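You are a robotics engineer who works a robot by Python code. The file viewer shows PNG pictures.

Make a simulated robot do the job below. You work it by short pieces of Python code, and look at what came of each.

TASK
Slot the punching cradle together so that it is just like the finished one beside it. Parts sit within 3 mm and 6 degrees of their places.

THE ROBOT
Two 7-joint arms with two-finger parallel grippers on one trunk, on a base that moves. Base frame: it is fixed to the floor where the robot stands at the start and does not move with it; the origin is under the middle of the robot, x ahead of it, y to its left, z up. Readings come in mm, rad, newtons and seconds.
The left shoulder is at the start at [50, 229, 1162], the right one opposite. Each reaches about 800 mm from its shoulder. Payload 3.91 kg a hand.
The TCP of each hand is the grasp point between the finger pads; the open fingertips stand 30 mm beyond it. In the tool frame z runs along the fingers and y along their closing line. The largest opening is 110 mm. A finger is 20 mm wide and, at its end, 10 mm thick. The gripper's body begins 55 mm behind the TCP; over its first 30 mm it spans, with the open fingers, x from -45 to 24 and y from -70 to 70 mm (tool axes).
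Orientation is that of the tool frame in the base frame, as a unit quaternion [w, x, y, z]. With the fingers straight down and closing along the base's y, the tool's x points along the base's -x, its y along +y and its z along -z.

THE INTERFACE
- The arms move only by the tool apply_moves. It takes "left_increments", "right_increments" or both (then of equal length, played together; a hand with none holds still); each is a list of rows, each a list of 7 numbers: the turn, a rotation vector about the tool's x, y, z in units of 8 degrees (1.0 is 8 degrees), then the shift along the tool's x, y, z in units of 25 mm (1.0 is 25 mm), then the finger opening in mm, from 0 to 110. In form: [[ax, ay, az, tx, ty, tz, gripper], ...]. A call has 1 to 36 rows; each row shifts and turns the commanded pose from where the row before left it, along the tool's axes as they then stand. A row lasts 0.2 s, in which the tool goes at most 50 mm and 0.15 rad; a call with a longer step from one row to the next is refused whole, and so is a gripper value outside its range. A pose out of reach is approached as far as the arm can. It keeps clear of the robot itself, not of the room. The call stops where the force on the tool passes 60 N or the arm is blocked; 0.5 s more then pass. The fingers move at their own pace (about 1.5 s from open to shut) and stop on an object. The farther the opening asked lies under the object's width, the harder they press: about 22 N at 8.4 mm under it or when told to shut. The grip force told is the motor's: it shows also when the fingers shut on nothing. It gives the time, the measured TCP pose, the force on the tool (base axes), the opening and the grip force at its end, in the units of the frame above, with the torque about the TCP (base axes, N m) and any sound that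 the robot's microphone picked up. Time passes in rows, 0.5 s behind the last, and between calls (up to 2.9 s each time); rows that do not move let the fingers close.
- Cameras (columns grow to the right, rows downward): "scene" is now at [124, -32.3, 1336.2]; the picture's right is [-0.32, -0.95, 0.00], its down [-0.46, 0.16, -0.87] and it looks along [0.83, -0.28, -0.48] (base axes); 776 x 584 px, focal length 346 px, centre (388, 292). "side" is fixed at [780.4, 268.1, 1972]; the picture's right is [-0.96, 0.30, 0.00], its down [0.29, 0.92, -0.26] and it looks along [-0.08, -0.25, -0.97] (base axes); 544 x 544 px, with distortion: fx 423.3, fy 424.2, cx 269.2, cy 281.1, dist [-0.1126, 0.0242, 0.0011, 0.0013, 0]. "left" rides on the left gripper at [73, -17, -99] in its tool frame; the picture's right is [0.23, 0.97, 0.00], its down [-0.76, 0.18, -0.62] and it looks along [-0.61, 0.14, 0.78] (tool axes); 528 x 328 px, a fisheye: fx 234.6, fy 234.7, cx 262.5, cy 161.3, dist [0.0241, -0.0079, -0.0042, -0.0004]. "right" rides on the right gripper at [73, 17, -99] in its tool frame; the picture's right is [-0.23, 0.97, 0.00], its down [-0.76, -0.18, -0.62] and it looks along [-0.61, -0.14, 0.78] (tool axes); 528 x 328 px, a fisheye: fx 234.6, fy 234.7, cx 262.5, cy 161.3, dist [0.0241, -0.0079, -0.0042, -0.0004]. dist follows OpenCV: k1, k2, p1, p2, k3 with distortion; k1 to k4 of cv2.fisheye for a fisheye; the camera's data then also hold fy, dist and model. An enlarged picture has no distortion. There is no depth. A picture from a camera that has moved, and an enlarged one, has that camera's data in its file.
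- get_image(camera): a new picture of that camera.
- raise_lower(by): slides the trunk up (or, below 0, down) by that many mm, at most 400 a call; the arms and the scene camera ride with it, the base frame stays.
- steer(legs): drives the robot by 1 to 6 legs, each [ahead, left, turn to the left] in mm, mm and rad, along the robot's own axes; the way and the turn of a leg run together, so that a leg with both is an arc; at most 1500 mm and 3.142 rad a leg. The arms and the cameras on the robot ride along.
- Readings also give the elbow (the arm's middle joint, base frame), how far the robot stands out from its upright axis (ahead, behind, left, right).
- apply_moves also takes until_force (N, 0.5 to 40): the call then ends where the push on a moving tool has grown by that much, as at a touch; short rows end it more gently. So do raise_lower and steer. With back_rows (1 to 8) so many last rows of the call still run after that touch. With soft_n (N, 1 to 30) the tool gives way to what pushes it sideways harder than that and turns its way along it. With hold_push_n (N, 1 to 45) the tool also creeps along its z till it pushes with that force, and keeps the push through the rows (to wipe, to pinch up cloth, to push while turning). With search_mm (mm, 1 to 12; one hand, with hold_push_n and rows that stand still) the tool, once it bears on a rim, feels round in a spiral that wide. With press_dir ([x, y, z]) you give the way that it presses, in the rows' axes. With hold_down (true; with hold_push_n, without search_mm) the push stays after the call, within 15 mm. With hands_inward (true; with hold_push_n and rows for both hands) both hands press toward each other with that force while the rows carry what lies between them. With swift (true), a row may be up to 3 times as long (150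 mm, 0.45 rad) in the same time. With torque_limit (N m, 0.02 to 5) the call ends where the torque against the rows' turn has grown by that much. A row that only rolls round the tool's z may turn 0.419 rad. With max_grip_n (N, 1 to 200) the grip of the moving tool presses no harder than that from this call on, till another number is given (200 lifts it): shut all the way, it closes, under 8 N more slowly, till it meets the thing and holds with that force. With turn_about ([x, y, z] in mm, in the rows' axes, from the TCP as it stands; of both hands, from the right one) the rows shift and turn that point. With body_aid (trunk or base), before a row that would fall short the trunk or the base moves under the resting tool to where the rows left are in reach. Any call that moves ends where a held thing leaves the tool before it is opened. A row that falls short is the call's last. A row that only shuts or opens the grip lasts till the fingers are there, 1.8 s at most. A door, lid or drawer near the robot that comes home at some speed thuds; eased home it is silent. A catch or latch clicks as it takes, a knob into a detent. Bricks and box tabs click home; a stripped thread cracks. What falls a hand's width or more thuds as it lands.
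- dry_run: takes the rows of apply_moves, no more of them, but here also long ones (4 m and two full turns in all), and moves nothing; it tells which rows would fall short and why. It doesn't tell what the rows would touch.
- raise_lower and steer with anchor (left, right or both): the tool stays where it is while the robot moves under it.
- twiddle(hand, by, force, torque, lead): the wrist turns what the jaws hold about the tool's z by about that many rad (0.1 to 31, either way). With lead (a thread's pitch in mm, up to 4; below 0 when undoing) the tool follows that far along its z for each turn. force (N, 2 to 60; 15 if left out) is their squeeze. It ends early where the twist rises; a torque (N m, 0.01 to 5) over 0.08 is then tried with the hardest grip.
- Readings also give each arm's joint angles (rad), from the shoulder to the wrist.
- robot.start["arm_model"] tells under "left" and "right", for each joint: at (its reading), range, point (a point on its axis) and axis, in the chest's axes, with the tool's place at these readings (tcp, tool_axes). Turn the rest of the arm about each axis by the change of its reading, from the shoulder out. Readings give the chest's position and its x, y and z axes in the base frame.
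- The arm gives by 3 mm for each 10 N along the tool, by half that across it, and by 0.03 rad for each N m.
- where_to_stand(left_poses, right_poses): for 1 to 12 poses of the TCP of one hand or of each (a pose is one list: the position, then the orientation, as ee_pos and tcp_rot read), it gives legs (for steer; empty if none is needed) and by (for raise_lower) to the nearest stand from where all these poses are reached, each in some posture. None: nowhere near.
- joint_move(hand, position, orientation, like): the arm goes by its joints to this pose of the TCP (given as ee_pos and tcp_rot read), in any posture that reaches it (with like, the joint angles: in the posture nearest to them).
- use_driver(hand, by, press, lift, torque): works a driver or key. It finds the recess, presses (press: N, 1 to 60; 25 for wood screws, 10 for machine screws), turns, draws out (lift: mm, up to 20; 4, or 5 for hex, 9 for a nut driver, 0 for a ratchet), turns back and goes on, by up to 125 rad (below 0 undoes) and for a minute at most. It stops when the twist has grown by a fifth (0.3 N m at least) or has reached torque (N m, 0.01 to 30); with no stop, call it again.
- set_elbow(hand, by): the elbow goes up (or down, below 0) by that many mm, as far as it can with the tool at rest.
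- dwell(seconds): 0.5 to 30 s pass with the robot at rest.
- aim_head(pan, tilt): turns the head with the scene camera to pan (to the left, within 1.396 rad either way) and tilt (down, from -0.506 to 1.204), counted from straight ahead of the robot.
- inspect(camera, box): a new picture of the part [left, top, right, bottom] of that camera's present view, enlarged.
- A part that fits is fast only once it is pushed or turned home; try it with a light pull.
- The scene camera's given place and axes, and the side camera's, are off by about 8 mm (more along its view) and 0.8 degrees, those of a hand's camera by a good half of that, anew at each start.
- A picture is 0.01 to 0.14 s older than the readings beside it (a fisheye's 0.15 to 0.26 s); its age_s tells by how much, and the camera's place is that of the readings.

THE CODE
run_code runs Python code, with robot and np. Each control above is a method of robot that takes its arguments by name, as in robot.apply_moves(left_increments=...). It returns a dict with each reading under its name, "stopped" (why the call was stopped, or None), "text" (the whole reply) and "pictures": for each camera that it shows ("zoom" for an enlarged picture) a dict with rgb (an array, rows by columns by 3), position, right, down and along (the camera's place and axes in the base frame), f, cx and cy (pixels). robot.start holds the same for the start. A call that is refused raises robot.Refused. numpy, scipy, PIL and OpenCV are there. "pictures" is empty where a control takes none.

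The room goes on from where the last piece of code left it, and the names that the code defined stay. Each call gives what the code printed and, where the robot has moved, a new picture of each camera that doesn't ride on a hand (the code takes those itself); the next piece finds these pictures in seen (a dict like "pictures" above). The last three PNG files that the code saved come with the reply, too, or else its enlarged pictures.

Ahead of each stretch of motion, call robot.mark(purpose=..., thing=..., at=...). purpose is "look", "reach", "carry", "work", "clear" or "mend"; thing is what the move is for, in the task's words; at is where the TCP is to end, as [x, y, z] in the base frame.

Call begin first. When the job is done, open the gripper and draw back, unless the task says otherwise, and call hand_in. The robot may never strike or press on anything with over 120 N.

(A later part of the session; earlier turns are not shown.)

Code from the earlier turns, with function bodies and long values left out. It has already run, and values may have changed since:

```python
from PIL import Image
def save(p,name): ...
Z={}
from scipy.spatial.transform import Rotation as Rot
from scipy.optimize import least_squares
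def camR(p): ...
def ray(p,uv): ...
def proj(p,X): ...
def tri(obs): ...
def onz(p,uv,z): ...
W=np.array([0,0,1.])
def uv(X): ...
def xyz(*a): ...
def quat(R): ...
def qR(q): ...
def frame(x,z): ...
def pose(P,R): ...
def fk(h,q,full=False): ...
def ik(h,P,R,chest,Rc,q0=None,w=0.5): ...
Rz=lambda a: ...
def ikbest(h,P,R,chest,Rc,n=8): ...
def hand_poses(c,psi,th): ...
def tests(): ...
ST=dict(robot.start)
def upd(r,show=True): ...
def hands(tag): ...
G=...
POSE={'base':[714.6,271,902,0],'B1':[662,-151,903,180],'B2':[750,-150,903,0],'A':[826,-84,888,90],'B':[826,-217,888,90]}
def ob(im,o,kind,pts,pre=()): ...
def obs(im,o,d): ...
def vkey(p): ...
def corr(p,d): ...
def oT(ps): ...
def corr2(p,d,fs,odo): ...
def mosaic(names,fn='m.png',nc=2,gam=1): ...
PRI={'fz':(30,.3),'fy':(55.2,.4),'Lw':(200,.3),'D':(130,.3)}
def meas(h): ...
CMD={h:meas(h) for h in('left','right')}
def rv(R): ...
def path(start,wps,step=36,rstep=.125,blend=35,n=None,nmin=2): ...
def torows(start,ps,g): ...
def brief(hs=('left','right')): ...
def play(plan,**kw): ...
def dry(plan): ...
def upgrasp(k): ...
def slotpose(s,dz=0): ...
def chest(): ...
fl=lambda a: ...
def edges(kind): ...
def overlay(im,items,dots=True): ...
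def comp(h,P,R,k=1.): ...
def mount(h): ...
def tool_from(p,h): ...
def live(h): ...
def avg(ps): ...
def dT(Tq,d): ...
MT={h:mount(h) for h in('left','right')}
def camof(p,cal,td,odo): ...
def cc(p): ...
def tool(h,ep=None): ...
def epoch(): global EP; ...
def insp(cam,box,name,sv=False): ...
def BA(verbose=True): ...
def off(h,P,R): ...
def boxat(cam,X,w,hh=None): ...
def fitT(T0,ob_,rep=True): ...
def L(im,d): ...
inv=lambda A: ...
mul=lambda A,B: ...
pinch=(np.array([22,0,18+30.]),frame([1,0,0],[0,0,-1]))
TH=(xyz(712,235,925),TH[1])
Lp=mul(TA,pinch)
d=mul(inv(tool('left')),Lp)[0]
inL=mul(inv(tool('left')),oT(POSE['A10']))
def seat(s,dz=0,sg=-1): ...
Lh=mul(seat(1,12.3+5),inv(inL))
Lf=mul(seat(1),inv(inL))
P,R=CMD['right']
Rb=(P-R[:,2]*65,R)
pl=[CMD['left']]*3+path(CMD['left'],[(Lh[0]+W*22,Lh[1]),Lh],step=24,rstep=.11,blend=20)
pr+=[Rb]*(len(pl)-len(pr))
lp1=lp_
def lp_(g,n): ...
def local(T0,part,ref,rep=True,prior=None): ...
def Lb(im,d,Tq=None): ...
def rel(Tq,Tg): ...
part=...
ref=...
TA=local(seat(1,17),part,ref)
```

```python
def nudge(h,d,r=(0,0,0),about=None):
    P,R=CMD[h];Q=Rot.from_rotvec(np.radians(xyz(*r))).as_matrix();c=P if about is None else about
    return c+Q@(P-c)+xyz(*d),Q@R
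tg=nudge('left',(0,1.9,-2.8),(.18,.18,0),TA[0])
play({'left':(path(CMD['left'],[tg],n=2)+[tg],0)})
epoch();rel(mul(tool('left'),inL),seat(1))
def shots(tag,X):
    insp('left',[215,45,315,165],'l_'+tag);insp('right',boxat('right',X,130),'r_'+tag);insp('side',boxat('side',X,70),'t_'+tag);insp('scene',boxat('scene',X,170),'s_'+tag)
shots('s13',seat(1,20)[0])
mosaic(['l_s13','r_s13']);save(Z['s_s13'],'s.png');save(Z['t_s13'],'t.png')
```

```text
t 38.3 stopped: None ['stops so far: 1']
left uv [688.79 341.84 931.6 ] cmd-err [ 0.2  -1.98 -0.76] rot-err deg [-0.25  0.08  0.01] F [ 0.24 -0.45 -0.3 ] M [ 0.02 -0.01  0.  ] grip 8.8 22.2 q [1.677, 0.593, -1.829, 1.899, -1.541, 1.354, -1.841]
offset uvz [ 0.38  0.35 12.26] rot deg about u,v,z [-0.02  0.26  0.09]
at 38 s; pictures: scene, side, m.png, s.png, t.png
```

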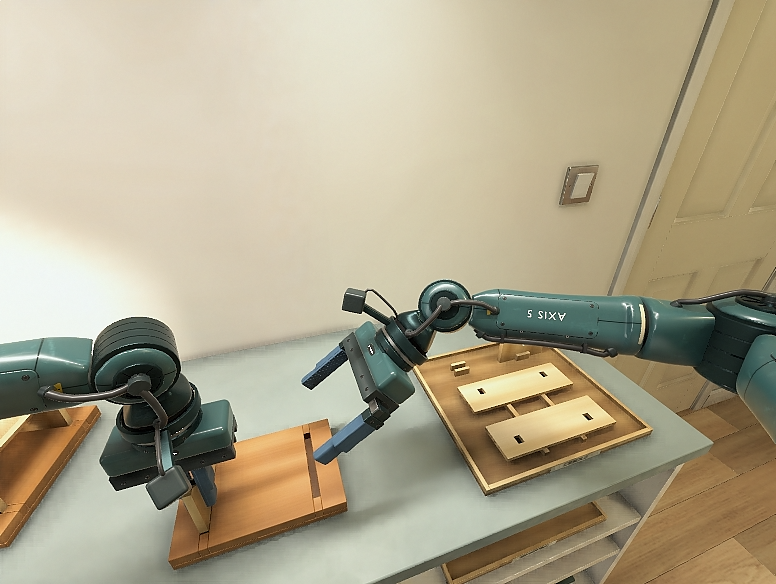

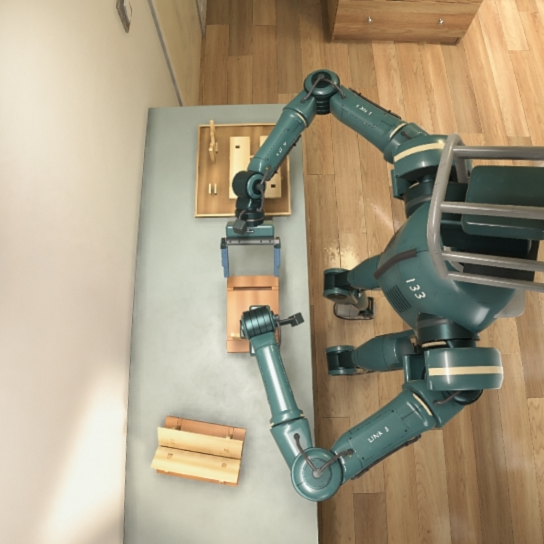

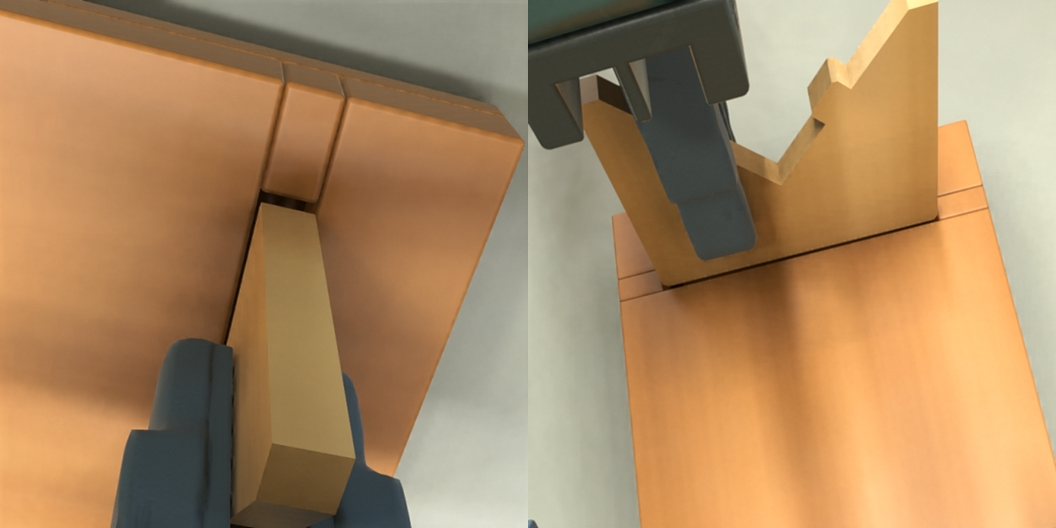

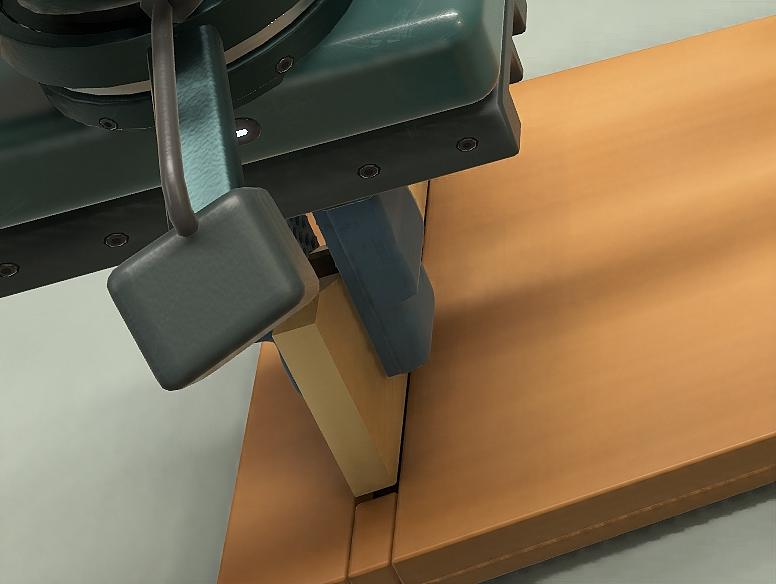

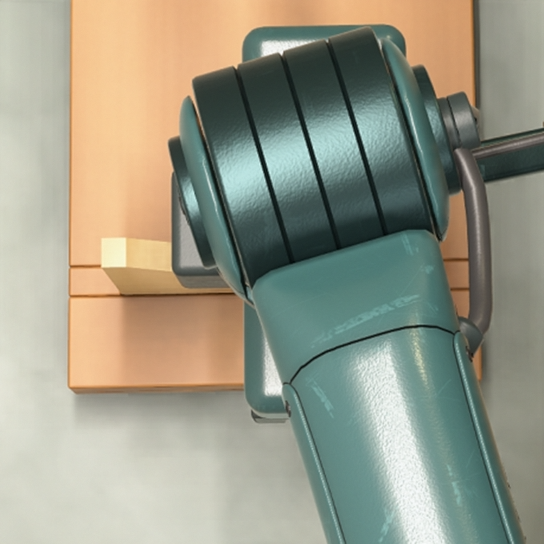

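```python
part=L('l_s13',{('ut',1,1):(272,444),('ut',1,-1):(355,459),('uc',1,1):(260,202),('uc',1,-1):(316,214)})+L('r_s13',{('ut',1,1):(54,108),('ap',1,1):(253,185),('uc',1,1):(136,285),('uc',-1,1):(409,214)})+L('s_s13',{('ut',1,1):(315,323),('ut',1,-1):(272,335),('uc',1,1):(393,486),('uc',1,-1):(355,497)})+L('t_s13',{('ut',-1,1):(102,238),('ut',-1,-1):(101,267),('ui',-1,1):(126,237),('ui',-1,-1):(126,267),('uc',-1,-1):(121,294)})
ref=Lb('l_s13',{('bc',-1,1):(525,142),('sl',1,-1,-1):(262,191),('sl',1,-1,1):(319,203)})+[(i.replace('12','13'),X,p) for i,X,p in ref if i[0]!='l']
TA=local(seat(1,14),part,ref);rel(TA,seat(1))
```

```text
res [-0.4 -0.6 -0.   0.   2.  -0.4 -0.6 -0.4 -4.1  0.8  2.2  1.4  0.9 -1.3  0.8  1.3 -0.4 -0.6 -0.1 -0.   0.3 -2.  -0.3 -0.5 -1.   0.5 -0.1  0.5 -0.2  1.  -0.3
 -0.   1.  -0.3  2.   0.3 -1.1  0.3 -1.8  1.2  2.  -0.8 -0.7  0.1  0.4 -0.3 -0.6 -1.1  0.9  2.1 -0.1  0.8  0.9 -0.2 -0.  -1.6] 
sd [0.14 0.15 0.25 0.1  0.1  0.14]
offset uvz [ 0.12  0.15 12.86] rot deg about u,v,z [-0.07  0.5   0.13]
at 38 s; pictures: none, as the robot has not moved
```

```python
robot.mark(purpose='work',thing='press the first upright into the left slot',at=fl(Lf[0]))
tg=nudge('left',(0,-.1,-15),(0,-.2,0),TA[0])
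play({'left':(path(CMD['left'],[tg],n=8),0)},until_force=9)
epoch();rel(mul(tool('left'),inL),seat(1))
shots('s14',seat(1,20)[0]);mosaic(['l_s14','r_s14'])
```

```text
t 40.1 stopped: None ['stops so far: 1']
left uv [688.81 342.48 918.1 ] cmd-err [ 0.39 -1.25  0.81] rot-err deg [-0.11  0.18  0.12] F [0.6 0.8 1.3] M [ 0.01 -0.1   0.02] grip 8.8 22.1 q [1.651, 0.586, -1.843, 1.89, -1.573, 1.333, -1.838]
offset uvz [ 0.37  0.14 -0.36] rot deg about u,v,z [0.01 0.17 0.12]
at 40 s; pictures: scene, side, m.png
```

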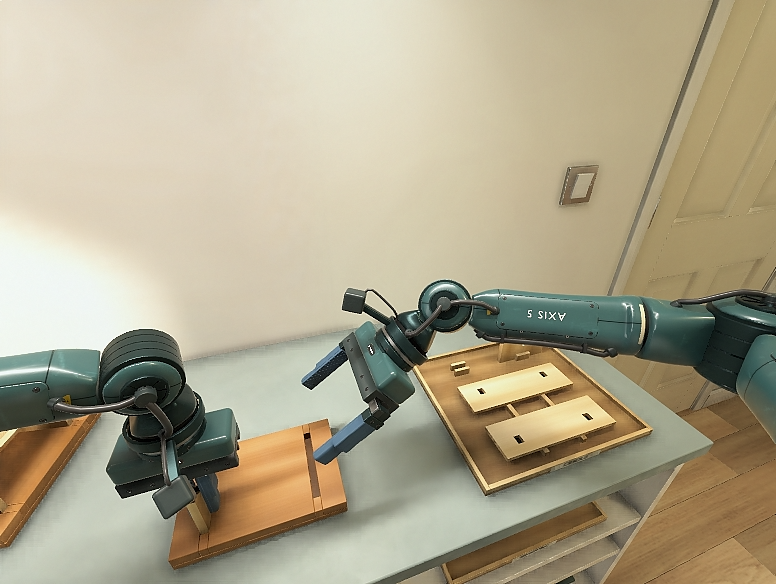

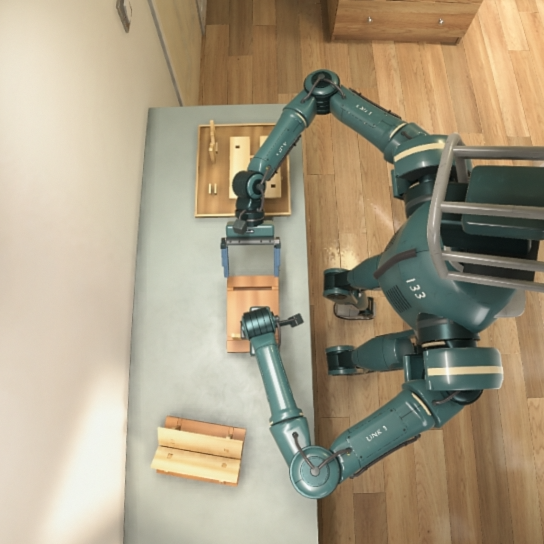

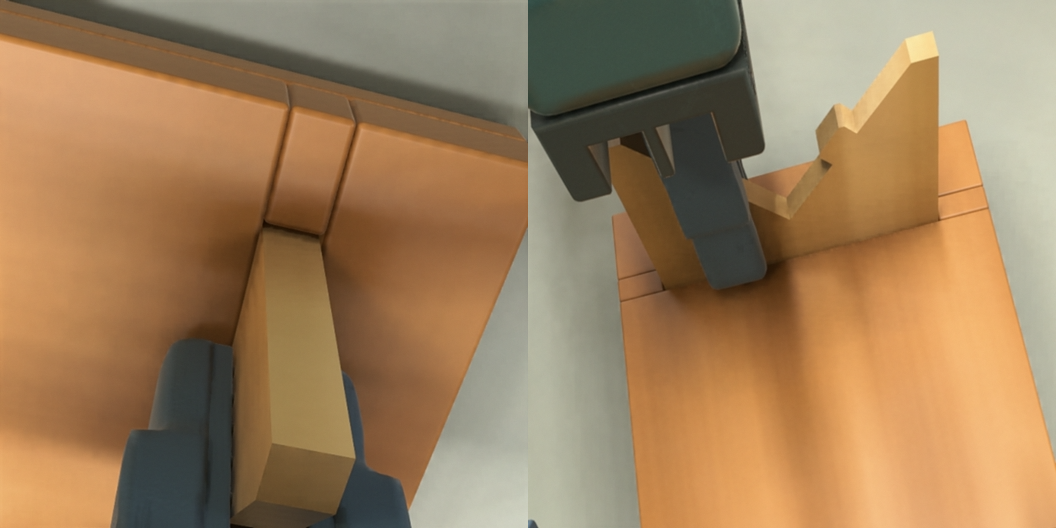

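```python
Lin=CMD['left']
tg=nudge('left',(0,0,-4.5))
play({'left':(path(CMD['left'],[tg],n=3)+[tg,tg],0)})
epoch();rel(mul(tool('left'),inL),seat(1))
shots('s15',seat(1,20)[0]);mosaic(['l_s15',overlay('r_s15',[('up',seat(1)),'base'])]);print(ST['text'])
```

```text
t 41.2 stopped: None ['stops so far: 1']
left uv [688.75 342.35 917.9 ] cmd-err [ 0.32 -1.38  5.11] rot-err deg [-0.21  0.05  0.12] F [-0.13  0.8   9.6 ] M [ 0.06  0.05 -0.02] grip 8.8 22.5 q [1.651, 0.586, -1.843, 1.89, -1.574, 1.332, -1.838]
offset uvz [ 0.39  0.02 -0.49] rot deg about u,v,z [-0.03  0.05  0.12]
time: 41.2
left_ee_pos: [757.5, 133.3, 917.9]
left_tcp_rot: [-0.002, 0.134, 0.991, -0.001]
left_ft_force: [0.1, 0.8, 9.6]
left_mean force: [-0.54, 1.35, 9.43]
left_moment: [0.07, 0.03, -0.02]
left_grip_width: 8.8
left_finger_force: 22.5
left_joint angles: [1.651, 0.586, -1.843, 1.89, -1.574, 1.332, -1.838]
left_elbow: [740.5, 424.8, 1179.2]
right_ee_pos: [733.7, -30.6, 988.0]
right_tcp_rot: [-0.27, 0.711, 0.541, 0.36]
right_ft_force: [0.5, -0.2, -0.5]
right_mean force: [0.17, 0.19, 0.14]
right_moment: [-0.01, -0.02, -0.02]
right_grip_width: 110.1
right_finger_force: 0.1
right_joint angles: [1.34, 0.86, -1.478, 1.873, -1.093, 0.796, -0.85]
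right_elbow: [456.9, -362.8, 1113.4]
left joints allow a turn about the tool's z of: [1.047, -4.712]
trunk travel left (down, up): [-381.0, 122.0]
robot x, y, heading: [326.2, 144.3, -0.278]
stands out: [508.0, 295.0, 449.0, 514.0]
chest position: [327.4, 142.4, 1161.9]
chest axes: [[0.9616, -0.2743, 0.0007], [0.2743, 0.9616, 0.0001], [-0.0007, 0.0001, 1.0]]
head pan, tilt: [-0.328, 0.506]
stops so far: 1
at 41 s; pictures: scene, side, m.png
```

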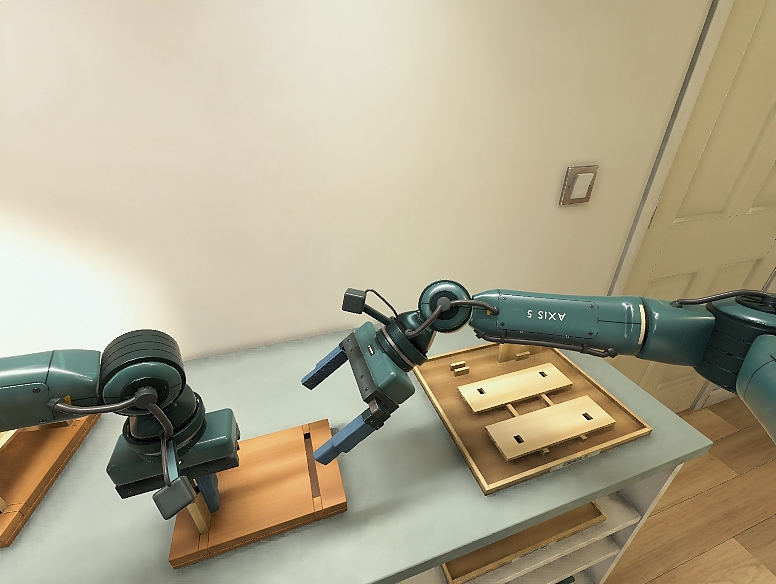

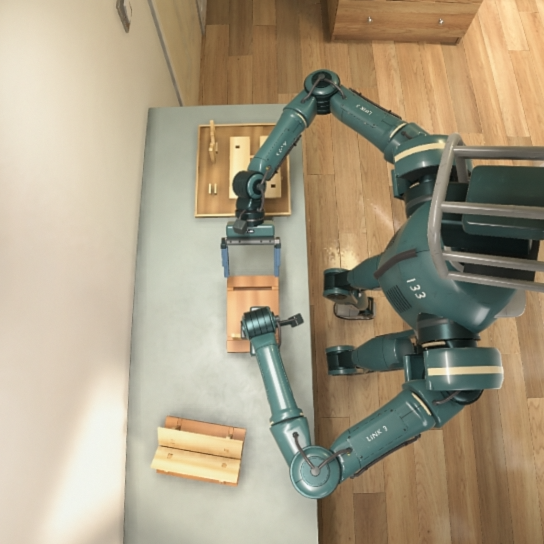

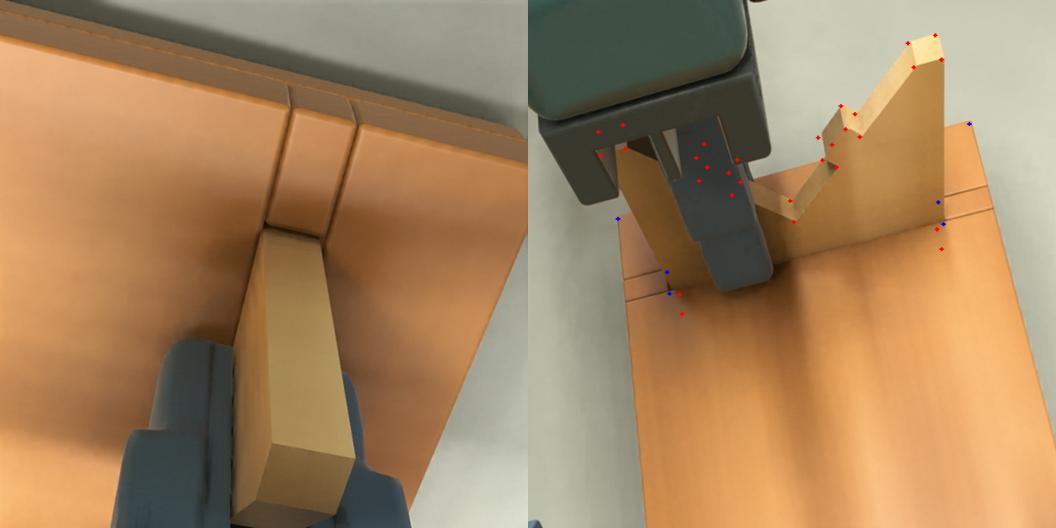

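```python
Lwait=(xyz(705,500,1045),Lin[1])
robot.mark(purpose='clear',thing='first upright',at=fl(Lwait[0]))
play({'left':([Lin,Lin],[0,32])})
TB=oT(POSE['B']);Gb=mul(TB,pinch)
robot.mark(purpose='reach',thing='second upright of the punching cradle',at=fl(Gb[0]))
pr=path(CMD['right'],[(Gb[0]+W*105,Gb[1]),(Gb[0]+W*60,Gb[1])],blend=25,step=40,rstep=.135)
pl=path(CMD['left'],[(Lin[0]+W*112,Lin[1]),Lwait],n=len(pr),blend=30);print(len(pr))
play({'right':(pr,np.maximum(34,np.linspace(105,10,len(pr)))),'left':(pl,32)})
epoch();off('right',*Gb)
insp('right',[170,20,330,180],'r_b16');insp('left',boxat('left',xyz(711,277,900),130),'l_b16');mosaic([overlay('r_b16',['B','B2']),overlay('l_b16',[('up',seat(1)),'base'])])
insp('scene',[150,412,370,577],'s_b16');Image.fromarray(overlay('s_b16',[('up',seat(1)),'base'])).save('o.png')
```

```text
t 41.9 stopped: None ['stops so far: 1']
left uv [687.44 342.9  916.5 ] cmd-err [-0.99 -0.82 -0.79] rot-err deg [-0.21  0.05  0.12] F [-0.37 -0.53  0.3 ] M [ 0.01 -0.01 -0.01] grip 31.8 0.1 q [1.651, 0.588, -1.843, 1.897, -1.576, 1.333, -1.833]
14
t 45.1 stopped: None ['stops so far: 1']
right uv [ 833.13 -196.1   975.7 ] cmd-err [-0.04 -1.79  2.71] rot-err deg [-0.23 -0.12  0.  ] F [ 0.29 -0.64 -0.7 ] M [ 0.02 -0.    0.01] grip 34.1 0.1 q [1.607, 0.909, -1.627, 1.084, -1.543, 1.557, -1.405]
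left uv [ 706.04  498.85 1044.2 ] cmd-err [ 1.04 -1.15 -0.8 ] rot-err deg [-0.21  0.05  0.12] F [0.11 1.39 0.6 ] M [-0.01 -0.   -0.01] grip 31.8 0.0 q [1.885, 1.009, -1.733, 1.88, -1.375, 1.621, -2.271]
right est [ 833.86 -195.94  975.27] off target [ 0.69 -1.63 62.28] [-0.25 -0.08  0.03] | est-cmd [ 0.69 -1.63  2.28] [-0.25 -0.08  0.03]
at 45 s; pictures: scene, side, m.png, o.png
```

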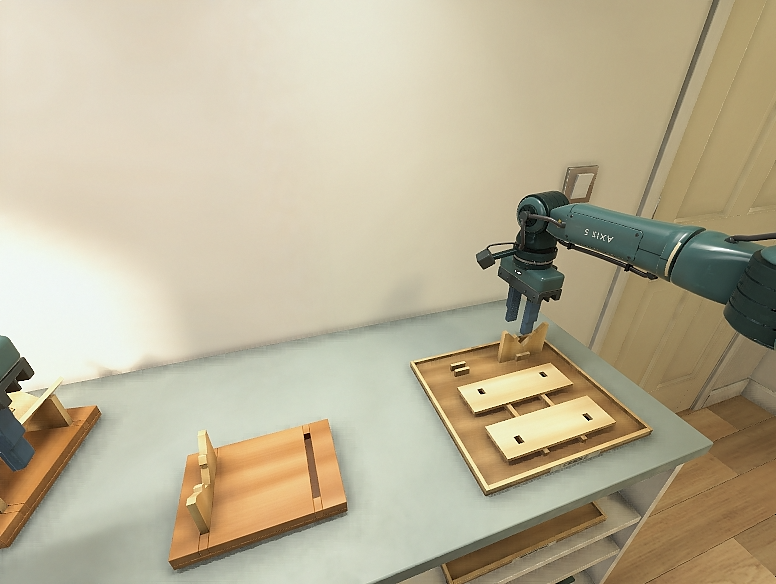

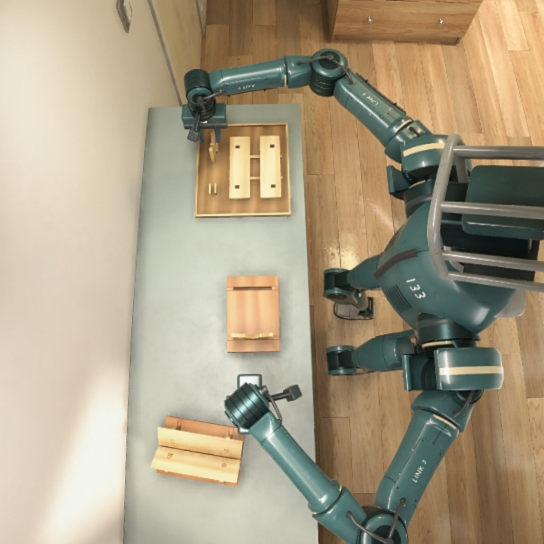

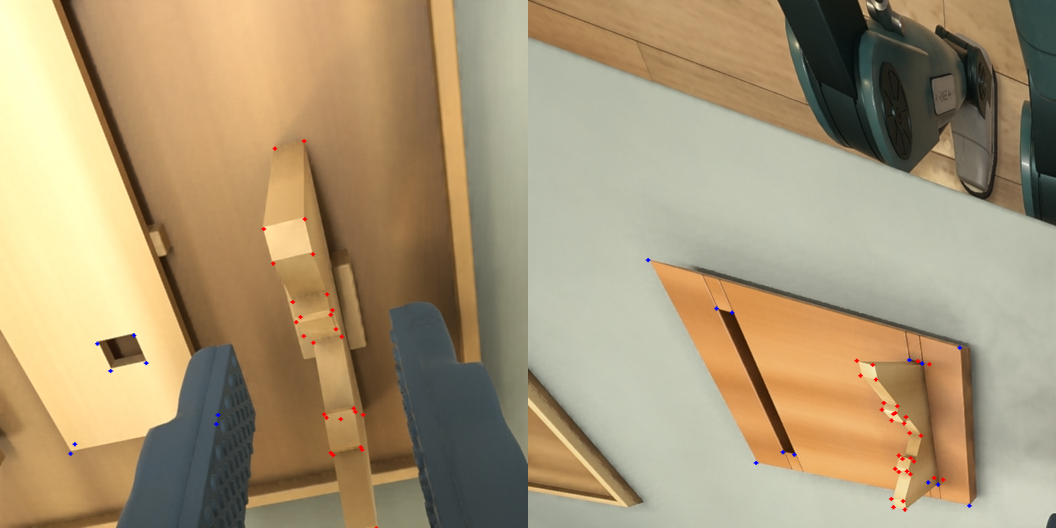

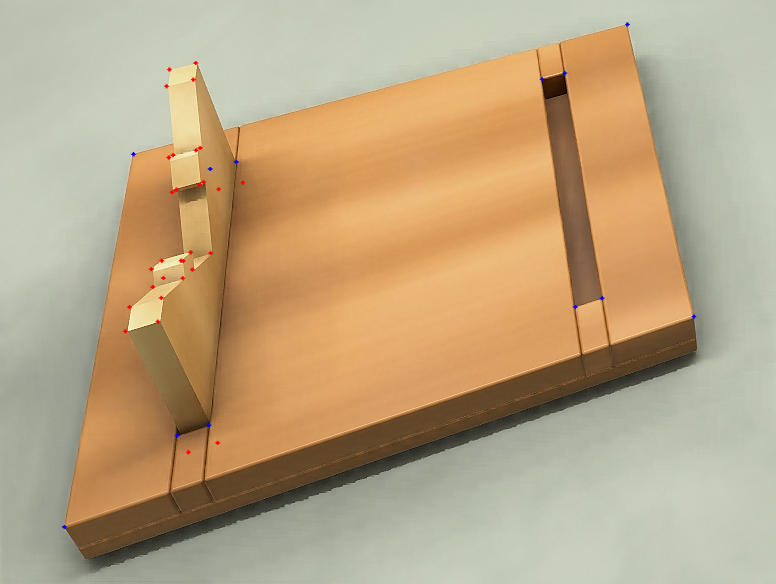

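```python
pr=path(CMD['right'],[(Gb[0]+xyz(-.3,1,-.3),Gb[1])],step=19)
play({'right':(pr,np.linspace(31,18,len(pr)))})
epoch();off('right',*Gb)
insp('right',[170,0,330,180],'r_b17');mosaic([overlay('r_b17',['B','B2']),'r_b17'])
```

```text
t 46.8 stopped: None ['stops so far: 1']
right uv [ 834.93 -194.42  912.8 ] cmd-err [ 2.06 -1.11  0.11] rot-err deg [-0.32 -0.05  0.09] F [ 0.04  0.22 -0.7 ] M [ 0.03  0.01 -0.01] grip 17.9 0.0 q [1.504, 0.888, -1.67, 1.056, -1.538, 1.421, -1.41]
right est [ 834.5  -194.31  912.75] off target [ 1.32  0.01 -0.24] [-0.34  0.05  0.08] | est-cmd [ 1.62 -0.99  0.06] [-0.34  0.05  0.08]
at 47 s; pictures: scene, side, m.png
```

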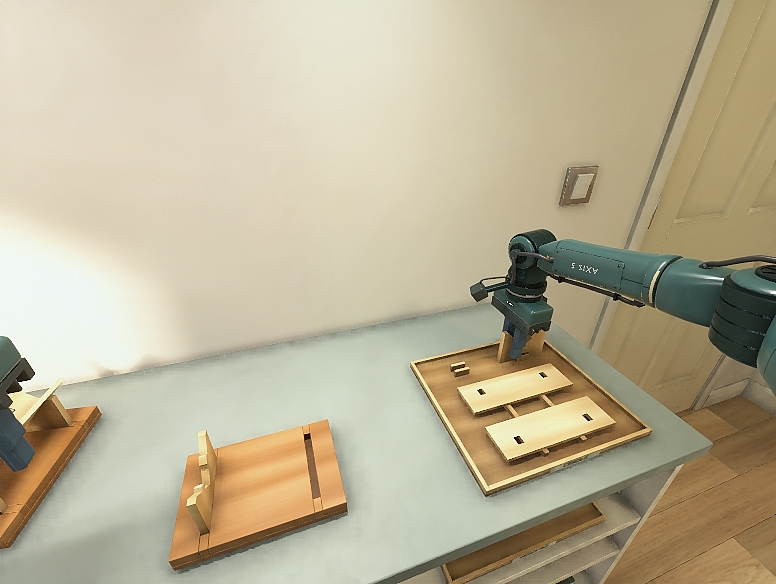

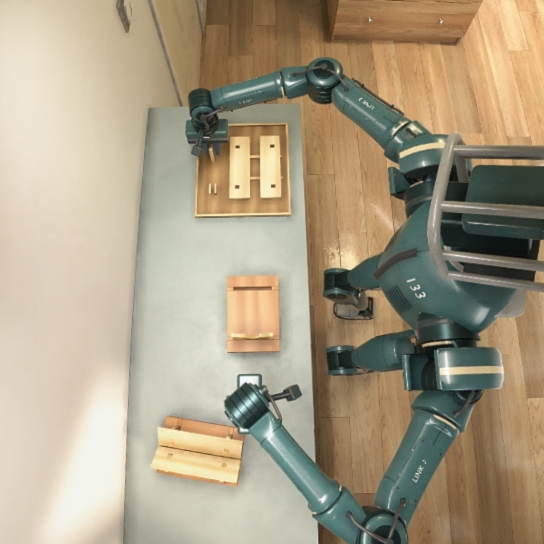

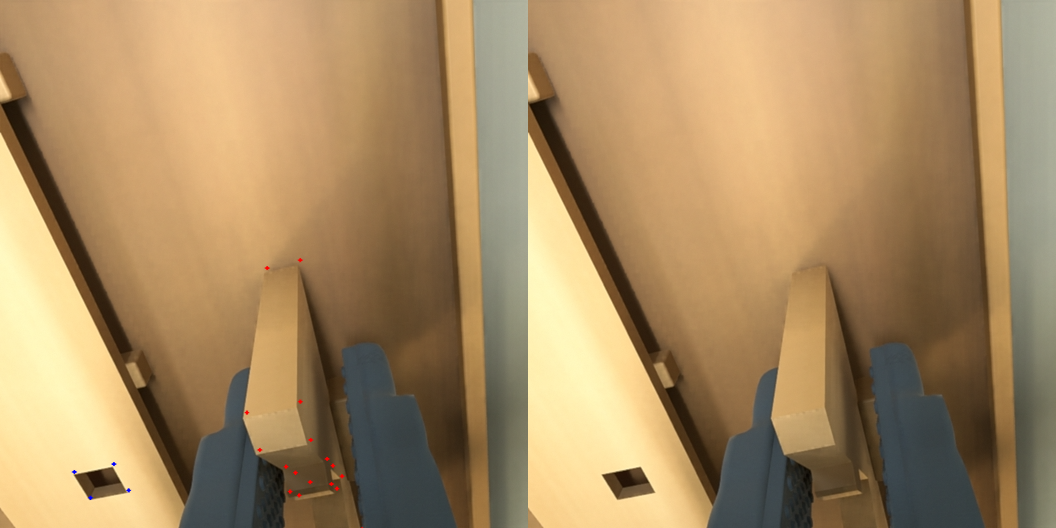

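```python
tg=nudge('right',(-1.5,0,0),(.25,0,0))
play({'right':([tg,tg,tg],[18,14,0])})
epoch();insp('right',[170,0,330,180],'r_b18',1)
inR=mul(inv(tool('right')),TB);print(inR[0]);inR=(np.array([-22.3,0,47.8]),pinch[1].T)
if 8<ST['right_grip_width']<10 and np.linalg.norm(ST['right_ft_force'])<5:
    Rh=mul(seat(-1,12.3+5),inv(inR));Rf=mul(seat(-1),inv(inR))
    robot.mark(purpose='carry',thing='second upright to the right slot of the base',at=fl(Rf[0]))
    P,R=CMD['right']
    pr=[(P+W*z,R) for z in(2,6,11)]+path((P+W*11,R),[(P+W*62,R),(Rh[0]+W*34,Rh[1]),Rh],step=32,rstep=.12,blend=28)
    print(len(pr));play({'right':(pr,0)})
    epoch();rel(mul(tool('right'),inR),seat(-1))
    def shots2(tag,X):
        insp('right',[215,45,315,165],'r_'+tag);insp('left',boxat('left',X,80),'l_'+tag);insp('side',boxat('side',X,70),'t_'+tag);insp('scene',boxat('scene',X,170),'s_'+tag)
    shots2('s19',seat(-1,20)[0]);mosaic(['r_s19','l_s19']);save(Z['s_s19'],'s.png');save(Z['t_s19'],'t.png')
```

```text
t 47.9 stopped: None ['stops so far: 1']
right uv [ 833.96 -194.29  912.8 ] cmd-err [ 2.58 -0.98  0.11] rot-err deg [-0.16 -0.07  0.09] F [-0.58  0.56  0.1 ] M [-0.05  0.05  0.  ] grip 8.7 22.4 q [1.503, 0.897, -1.667, 1.063, -1.532, 1.417, -1.414]
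[-22.19  -1.11  48.12]
22
t 52.9 stopped: None ['stops so far: 1']
right uv [689.31 209.78 934.8 ] cmd-err [-1.23 -2.32 -0.97] rot-err deg [ 0.03 -0.23  0.34] F [-0.1  -0.03  0.1 ] M [ 0.04 -0.03  0.  ] grip 8.7 21.1 q [1.56, 0.342, -1.677, 1.754, -1.6, 1.464, -1.742]
offset uvz [-0.86 -2.06 16.35] rot deg about u,v,z [-0.03 -0.12  0.3 ]
at 53 s; pictures: scene, side, m.png, s.png, t.png
```

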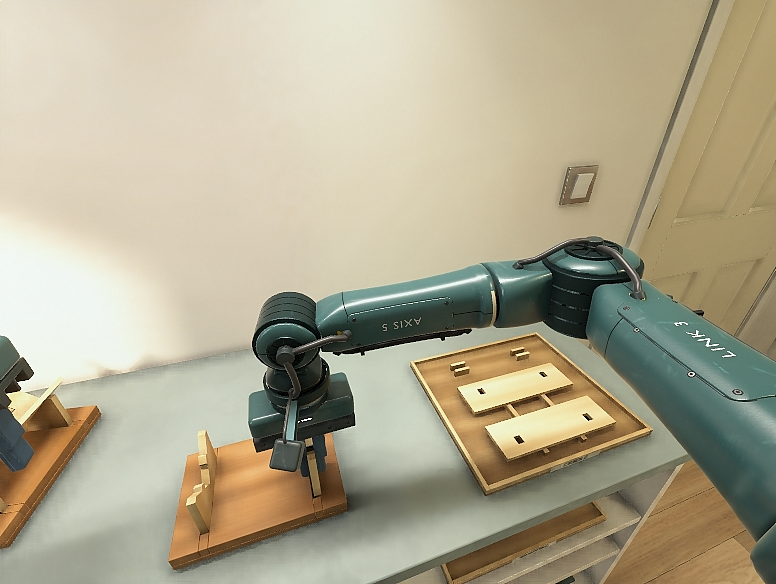

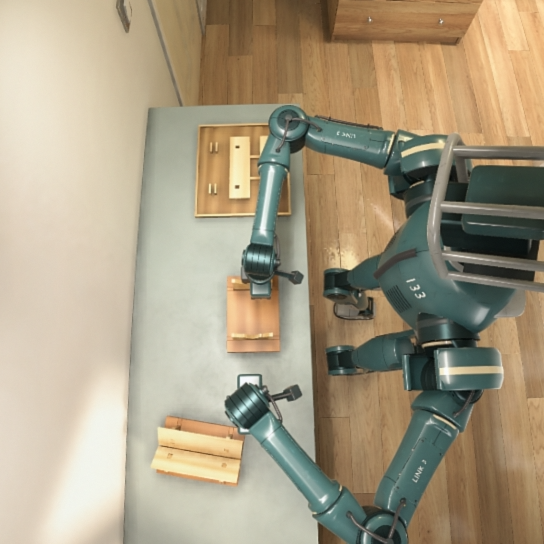

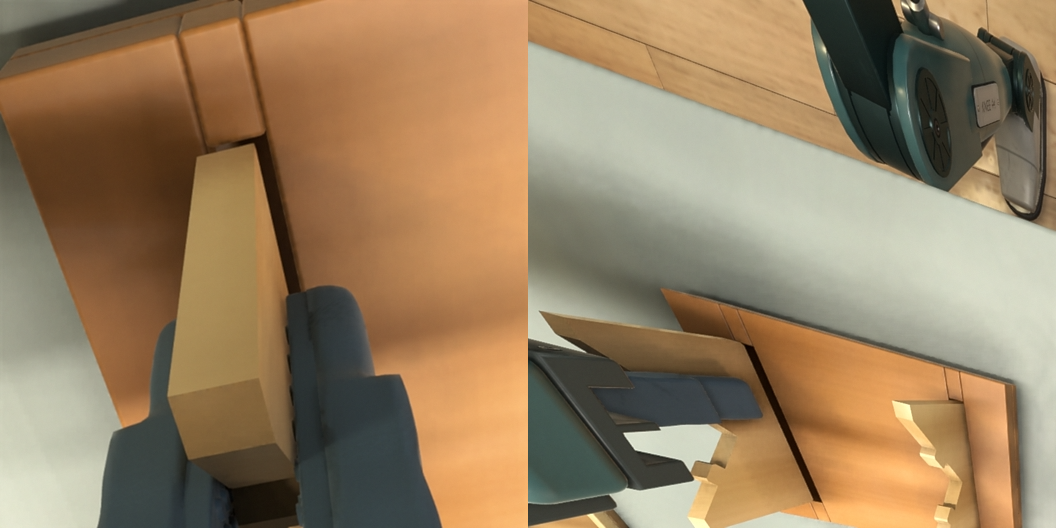

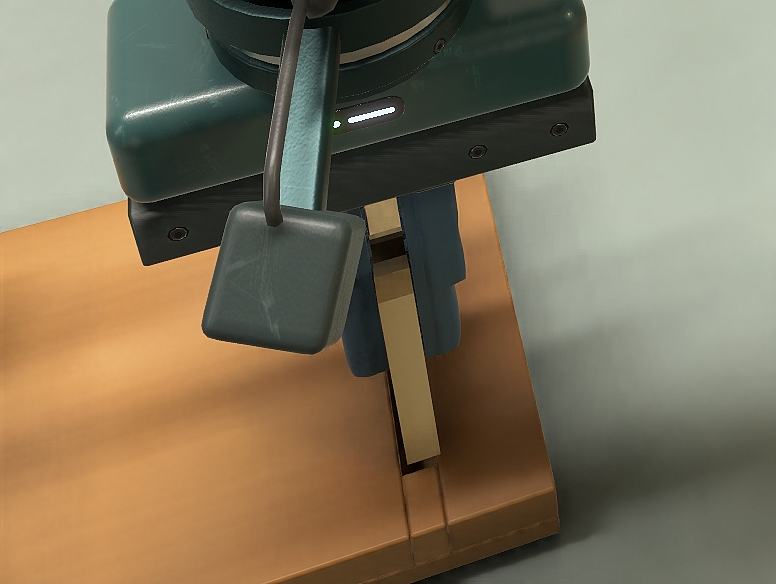

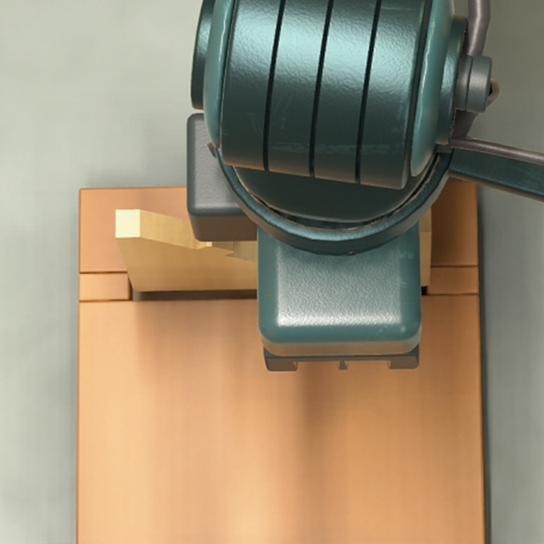

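```python
part=L('r_s19',{('ut',1,1):(168,397),('ut',1,-1):(258,378),('ui',1,1):(188,460),('ui',1,-1):(275,443),('uc',1,1):(197,156),('uc',1,-1):(254,143)})+L('l_s19',{('ut',1,1):(12,311),('uc',1,-1):(213,342),('uc',-1,-1):(282,502)})+L('s_s19',{('uc',1,1):(440,454),('uc',1,-1):(407,464),('ut',1,1):(414,294),('ut',1,-1):(379,303)})+L('t_s19',{('ut',-1,1):(116,210),('ut',-1,-1):(116,237),('ui',-1,1):(140,209),('ui',-1,-1):(140,237),('uc',-1,-1):(133,290),('uc',1,-1):(430,285)})
ref=Lb('r_s19',{('sl',-1,-1,-1):(204,147),('sl',-1,-1,1):(266,134)})+Lb('l_s19',{('bc',-1,-1):(133,288),('bc',-1,1):(477,384),('sl',-1,-1,1):(225,347),('sl',-1,1,1):(294,502)})+Lb('s_s19',{('bc',-1,-1):(556,488),('sl',-1,-1,1):(402,474),('sl',-1,-1,-1):(438,464)})+Lb('t_s19',{('bc',1,-1):(80,188),('sl',-1,1,1):(132,300),('sl',-1,-1,1):(428,295)})
TB=local(seat(-1,17),part,ref);rel(TB,seat(-1))
d=uv(TB[0]-seat(-1)[0]);e=uv(np.degrees(rv(TB[1]@seat(-1)[1].T)))
if abs(d[:2]).max()<4 and abs(e).max()<1.5:
    tg=nudge('right',(-.85*d[0],-.85*d[1],14.8-d[2]),-.7*e,TB[0])
    play({'right':(path(CMD['right'],[tg],n=2)+[tg],0)})
    epoch();rel(mul(tool('right'),inR),seat(-1))
    shots2('s20',seat(-1,20)[0]);mosaic(['r_s20','l_s20']);save(Z['s_s20'],'s.png');save(Z['t_s20'],'t.png')
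```

```text
res [-0.7 -0.9  0.3  0.3 -0.1 -0.3 -0.3  0.6  0.2  0.2 -0.2  0.2  0.3 -0.1 -0.8  0.6  2.  -0.3 -0.  -0.4  0.3 -0.2 -0.6 -0.8 -1.2  0.3  0.1 -0.2 -0.2  0.1  0.3
  0.5  0.1 -0.2  1.1 -0.6 -0.3  0.8  2.4  0.4 -1.  -0.5 -0.7 -0.1 -0.2  0.7  0.1 -1.1 -0.1  0.7  0.3 -0.3  0.8  1.2 -0.6 -0.   0.9  0.2 -2.  -0.3 -0.  -0.4] 
sd [0.14 0.16 0.29 0.1  0.11 0.14]
offset uvz [-1.2  -1.72 16.21] rot deg about u,v,z [ 0.18 -0.02 -0.31]
t 53.6 stopped: None ['stops so far: 1']
right uv [691.69 212.68 933.6 ] cmd-err [ 0.13 -0.93 -0.77] rot-err deg [ 0.16 -0.24  0.12] F [-0.51  0.68 -0.5 ] M [ 0.01 -0.01  0.05] grip 8.7 21.7 q [1.559, 0.333, -1.677, 1.742, -1.602, 1.463, -1.745]
offset uvz [ 1.12  0.51 14.75] rot deg about u,v,z [-0.01 -0.1   0.26]
at 54 s; pictures: scene, side, m.png, s.png, t.png
```

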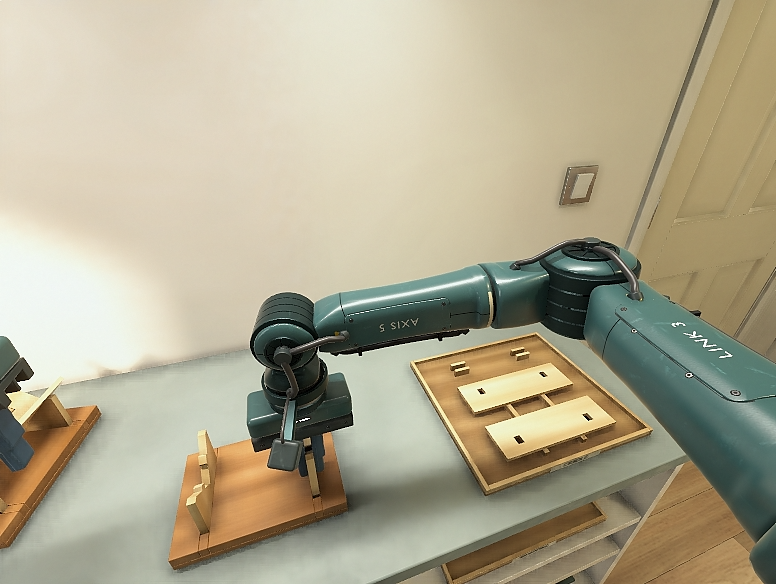

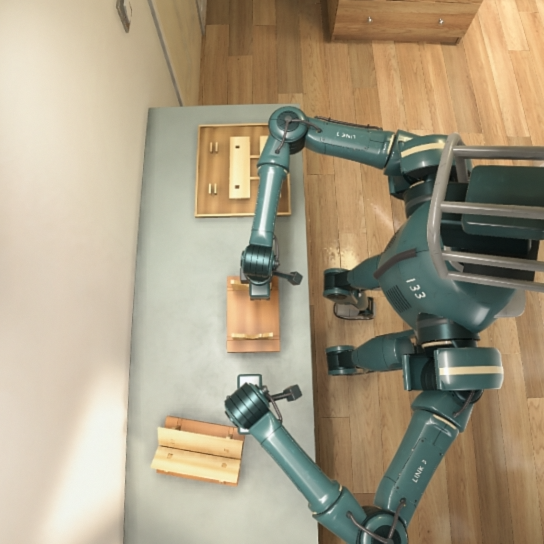

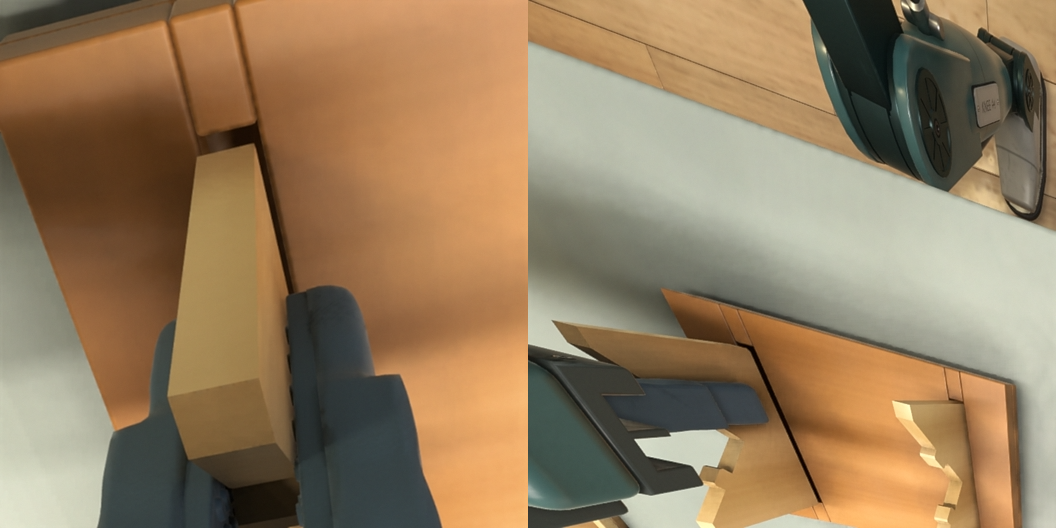

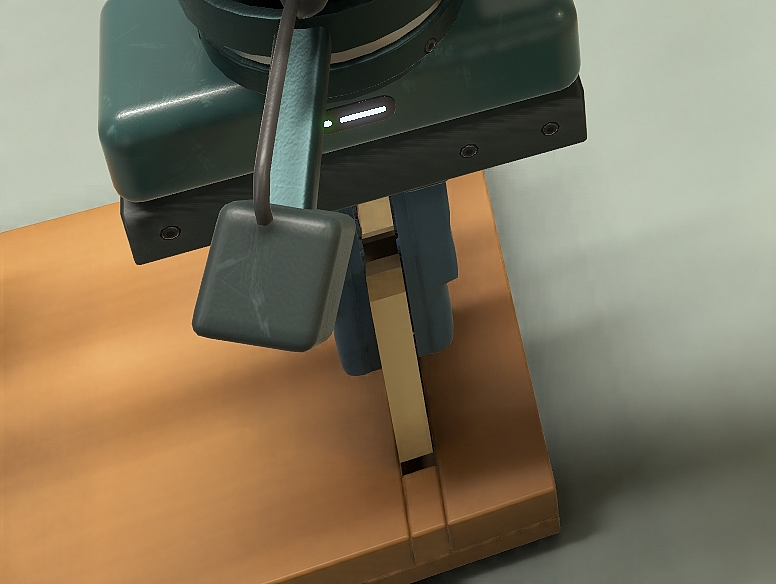

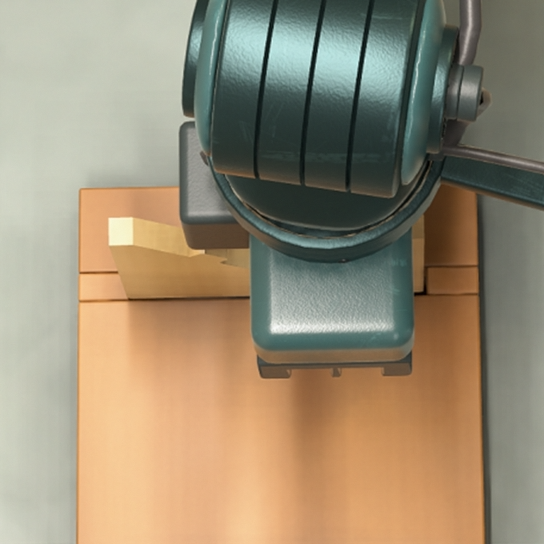

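```python
part=L('s_s20',{('uc',1,1):(433,452),('uc',1,-1):(400,462),('ut',1,1):(405,292),('ut',1,-1):(370,301)})+L('t_s20',{('ut',-1,1):(109,218),('ut',-1,-1):(109,245),('ui',-1,1):(133,217),('ui',-1,-1):(133,245),('uc',-1,-1):(127,297),('uc',1,-1):(424,290)})
ref=[(i.replace('19','20'),X,p) for i,X,p in ref if i[0] in 'st']
TB=local((TB[0]+xyz(2,2.4,-1.3),TB[1]),part,ref,prior=[2,2,2,.3,.3,.3]);rel(TB,seat(-1))
```

```text
res [-0.1 -0.5  0.4 -0.2  0.4 -0.6 -0.1  0.6  0.1 -0.2 -0.1  0.1  0.3  0.4  0.1 -0.3  1.1 -0.5 -0.7  1.6 -0.3 -0.4  0.3  1.1 -1.2 -0.1  1.   0.  -1.9 -0.5  0.1
 -0.7] 
sd [0.25 0.21 0.49 0.14 0.15 0.15]
offset uvz [ 1.02  0.14 14.25] rot deg about u,v,z [ 0.08  0.12 -0.09]
at 54 s; pictures: none, as the robot has not moved
```

```python
robot.mark(purpose='work',thing='press the second upright into the right slot',at=fl(Rf[0]))
t1=nudge('right',(-.6,-.05,-1.5));t2=nudge('right',(-.7,-.05,-14.5));t3=nudge('right',(-.7,-.05,-18.8))
play({'right':(path(CMD['right'],[t1,t2,t3],n=11,blend=.5),0)},until_force=9)
epoch();rel(mul(tool('right'),inR),seat(-1))
shots2('s21',seat(-1,20)[0]);mosaic(['r_s21','l_s21']);Image.fromarray(overlay('s_s21',[('up',seat(-1)),'base'])).save('s.png')
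```

```text
t 56.0 stopped: None ['stops so far: 1']
right uv [691.65 211.73 917.8 ] cmd-err [ 0.79 -1.82  2.23] rot-err deg [ 0.13 -0.01  0.01] F [-0.24 -0.59  7.4 ] M [-0.03  0.14 -0.02] grip 8.7 21.9 q [1.529, 0.332, -1.696, 1.733, -1.63, 1.44, -1.749]
offset uvz [ 1.11 -0.6  -0.96] rot deg about u,v,z [-0.    0.06  0.21]
at 56 s; pictures: scene, side, m.png, s.png
```

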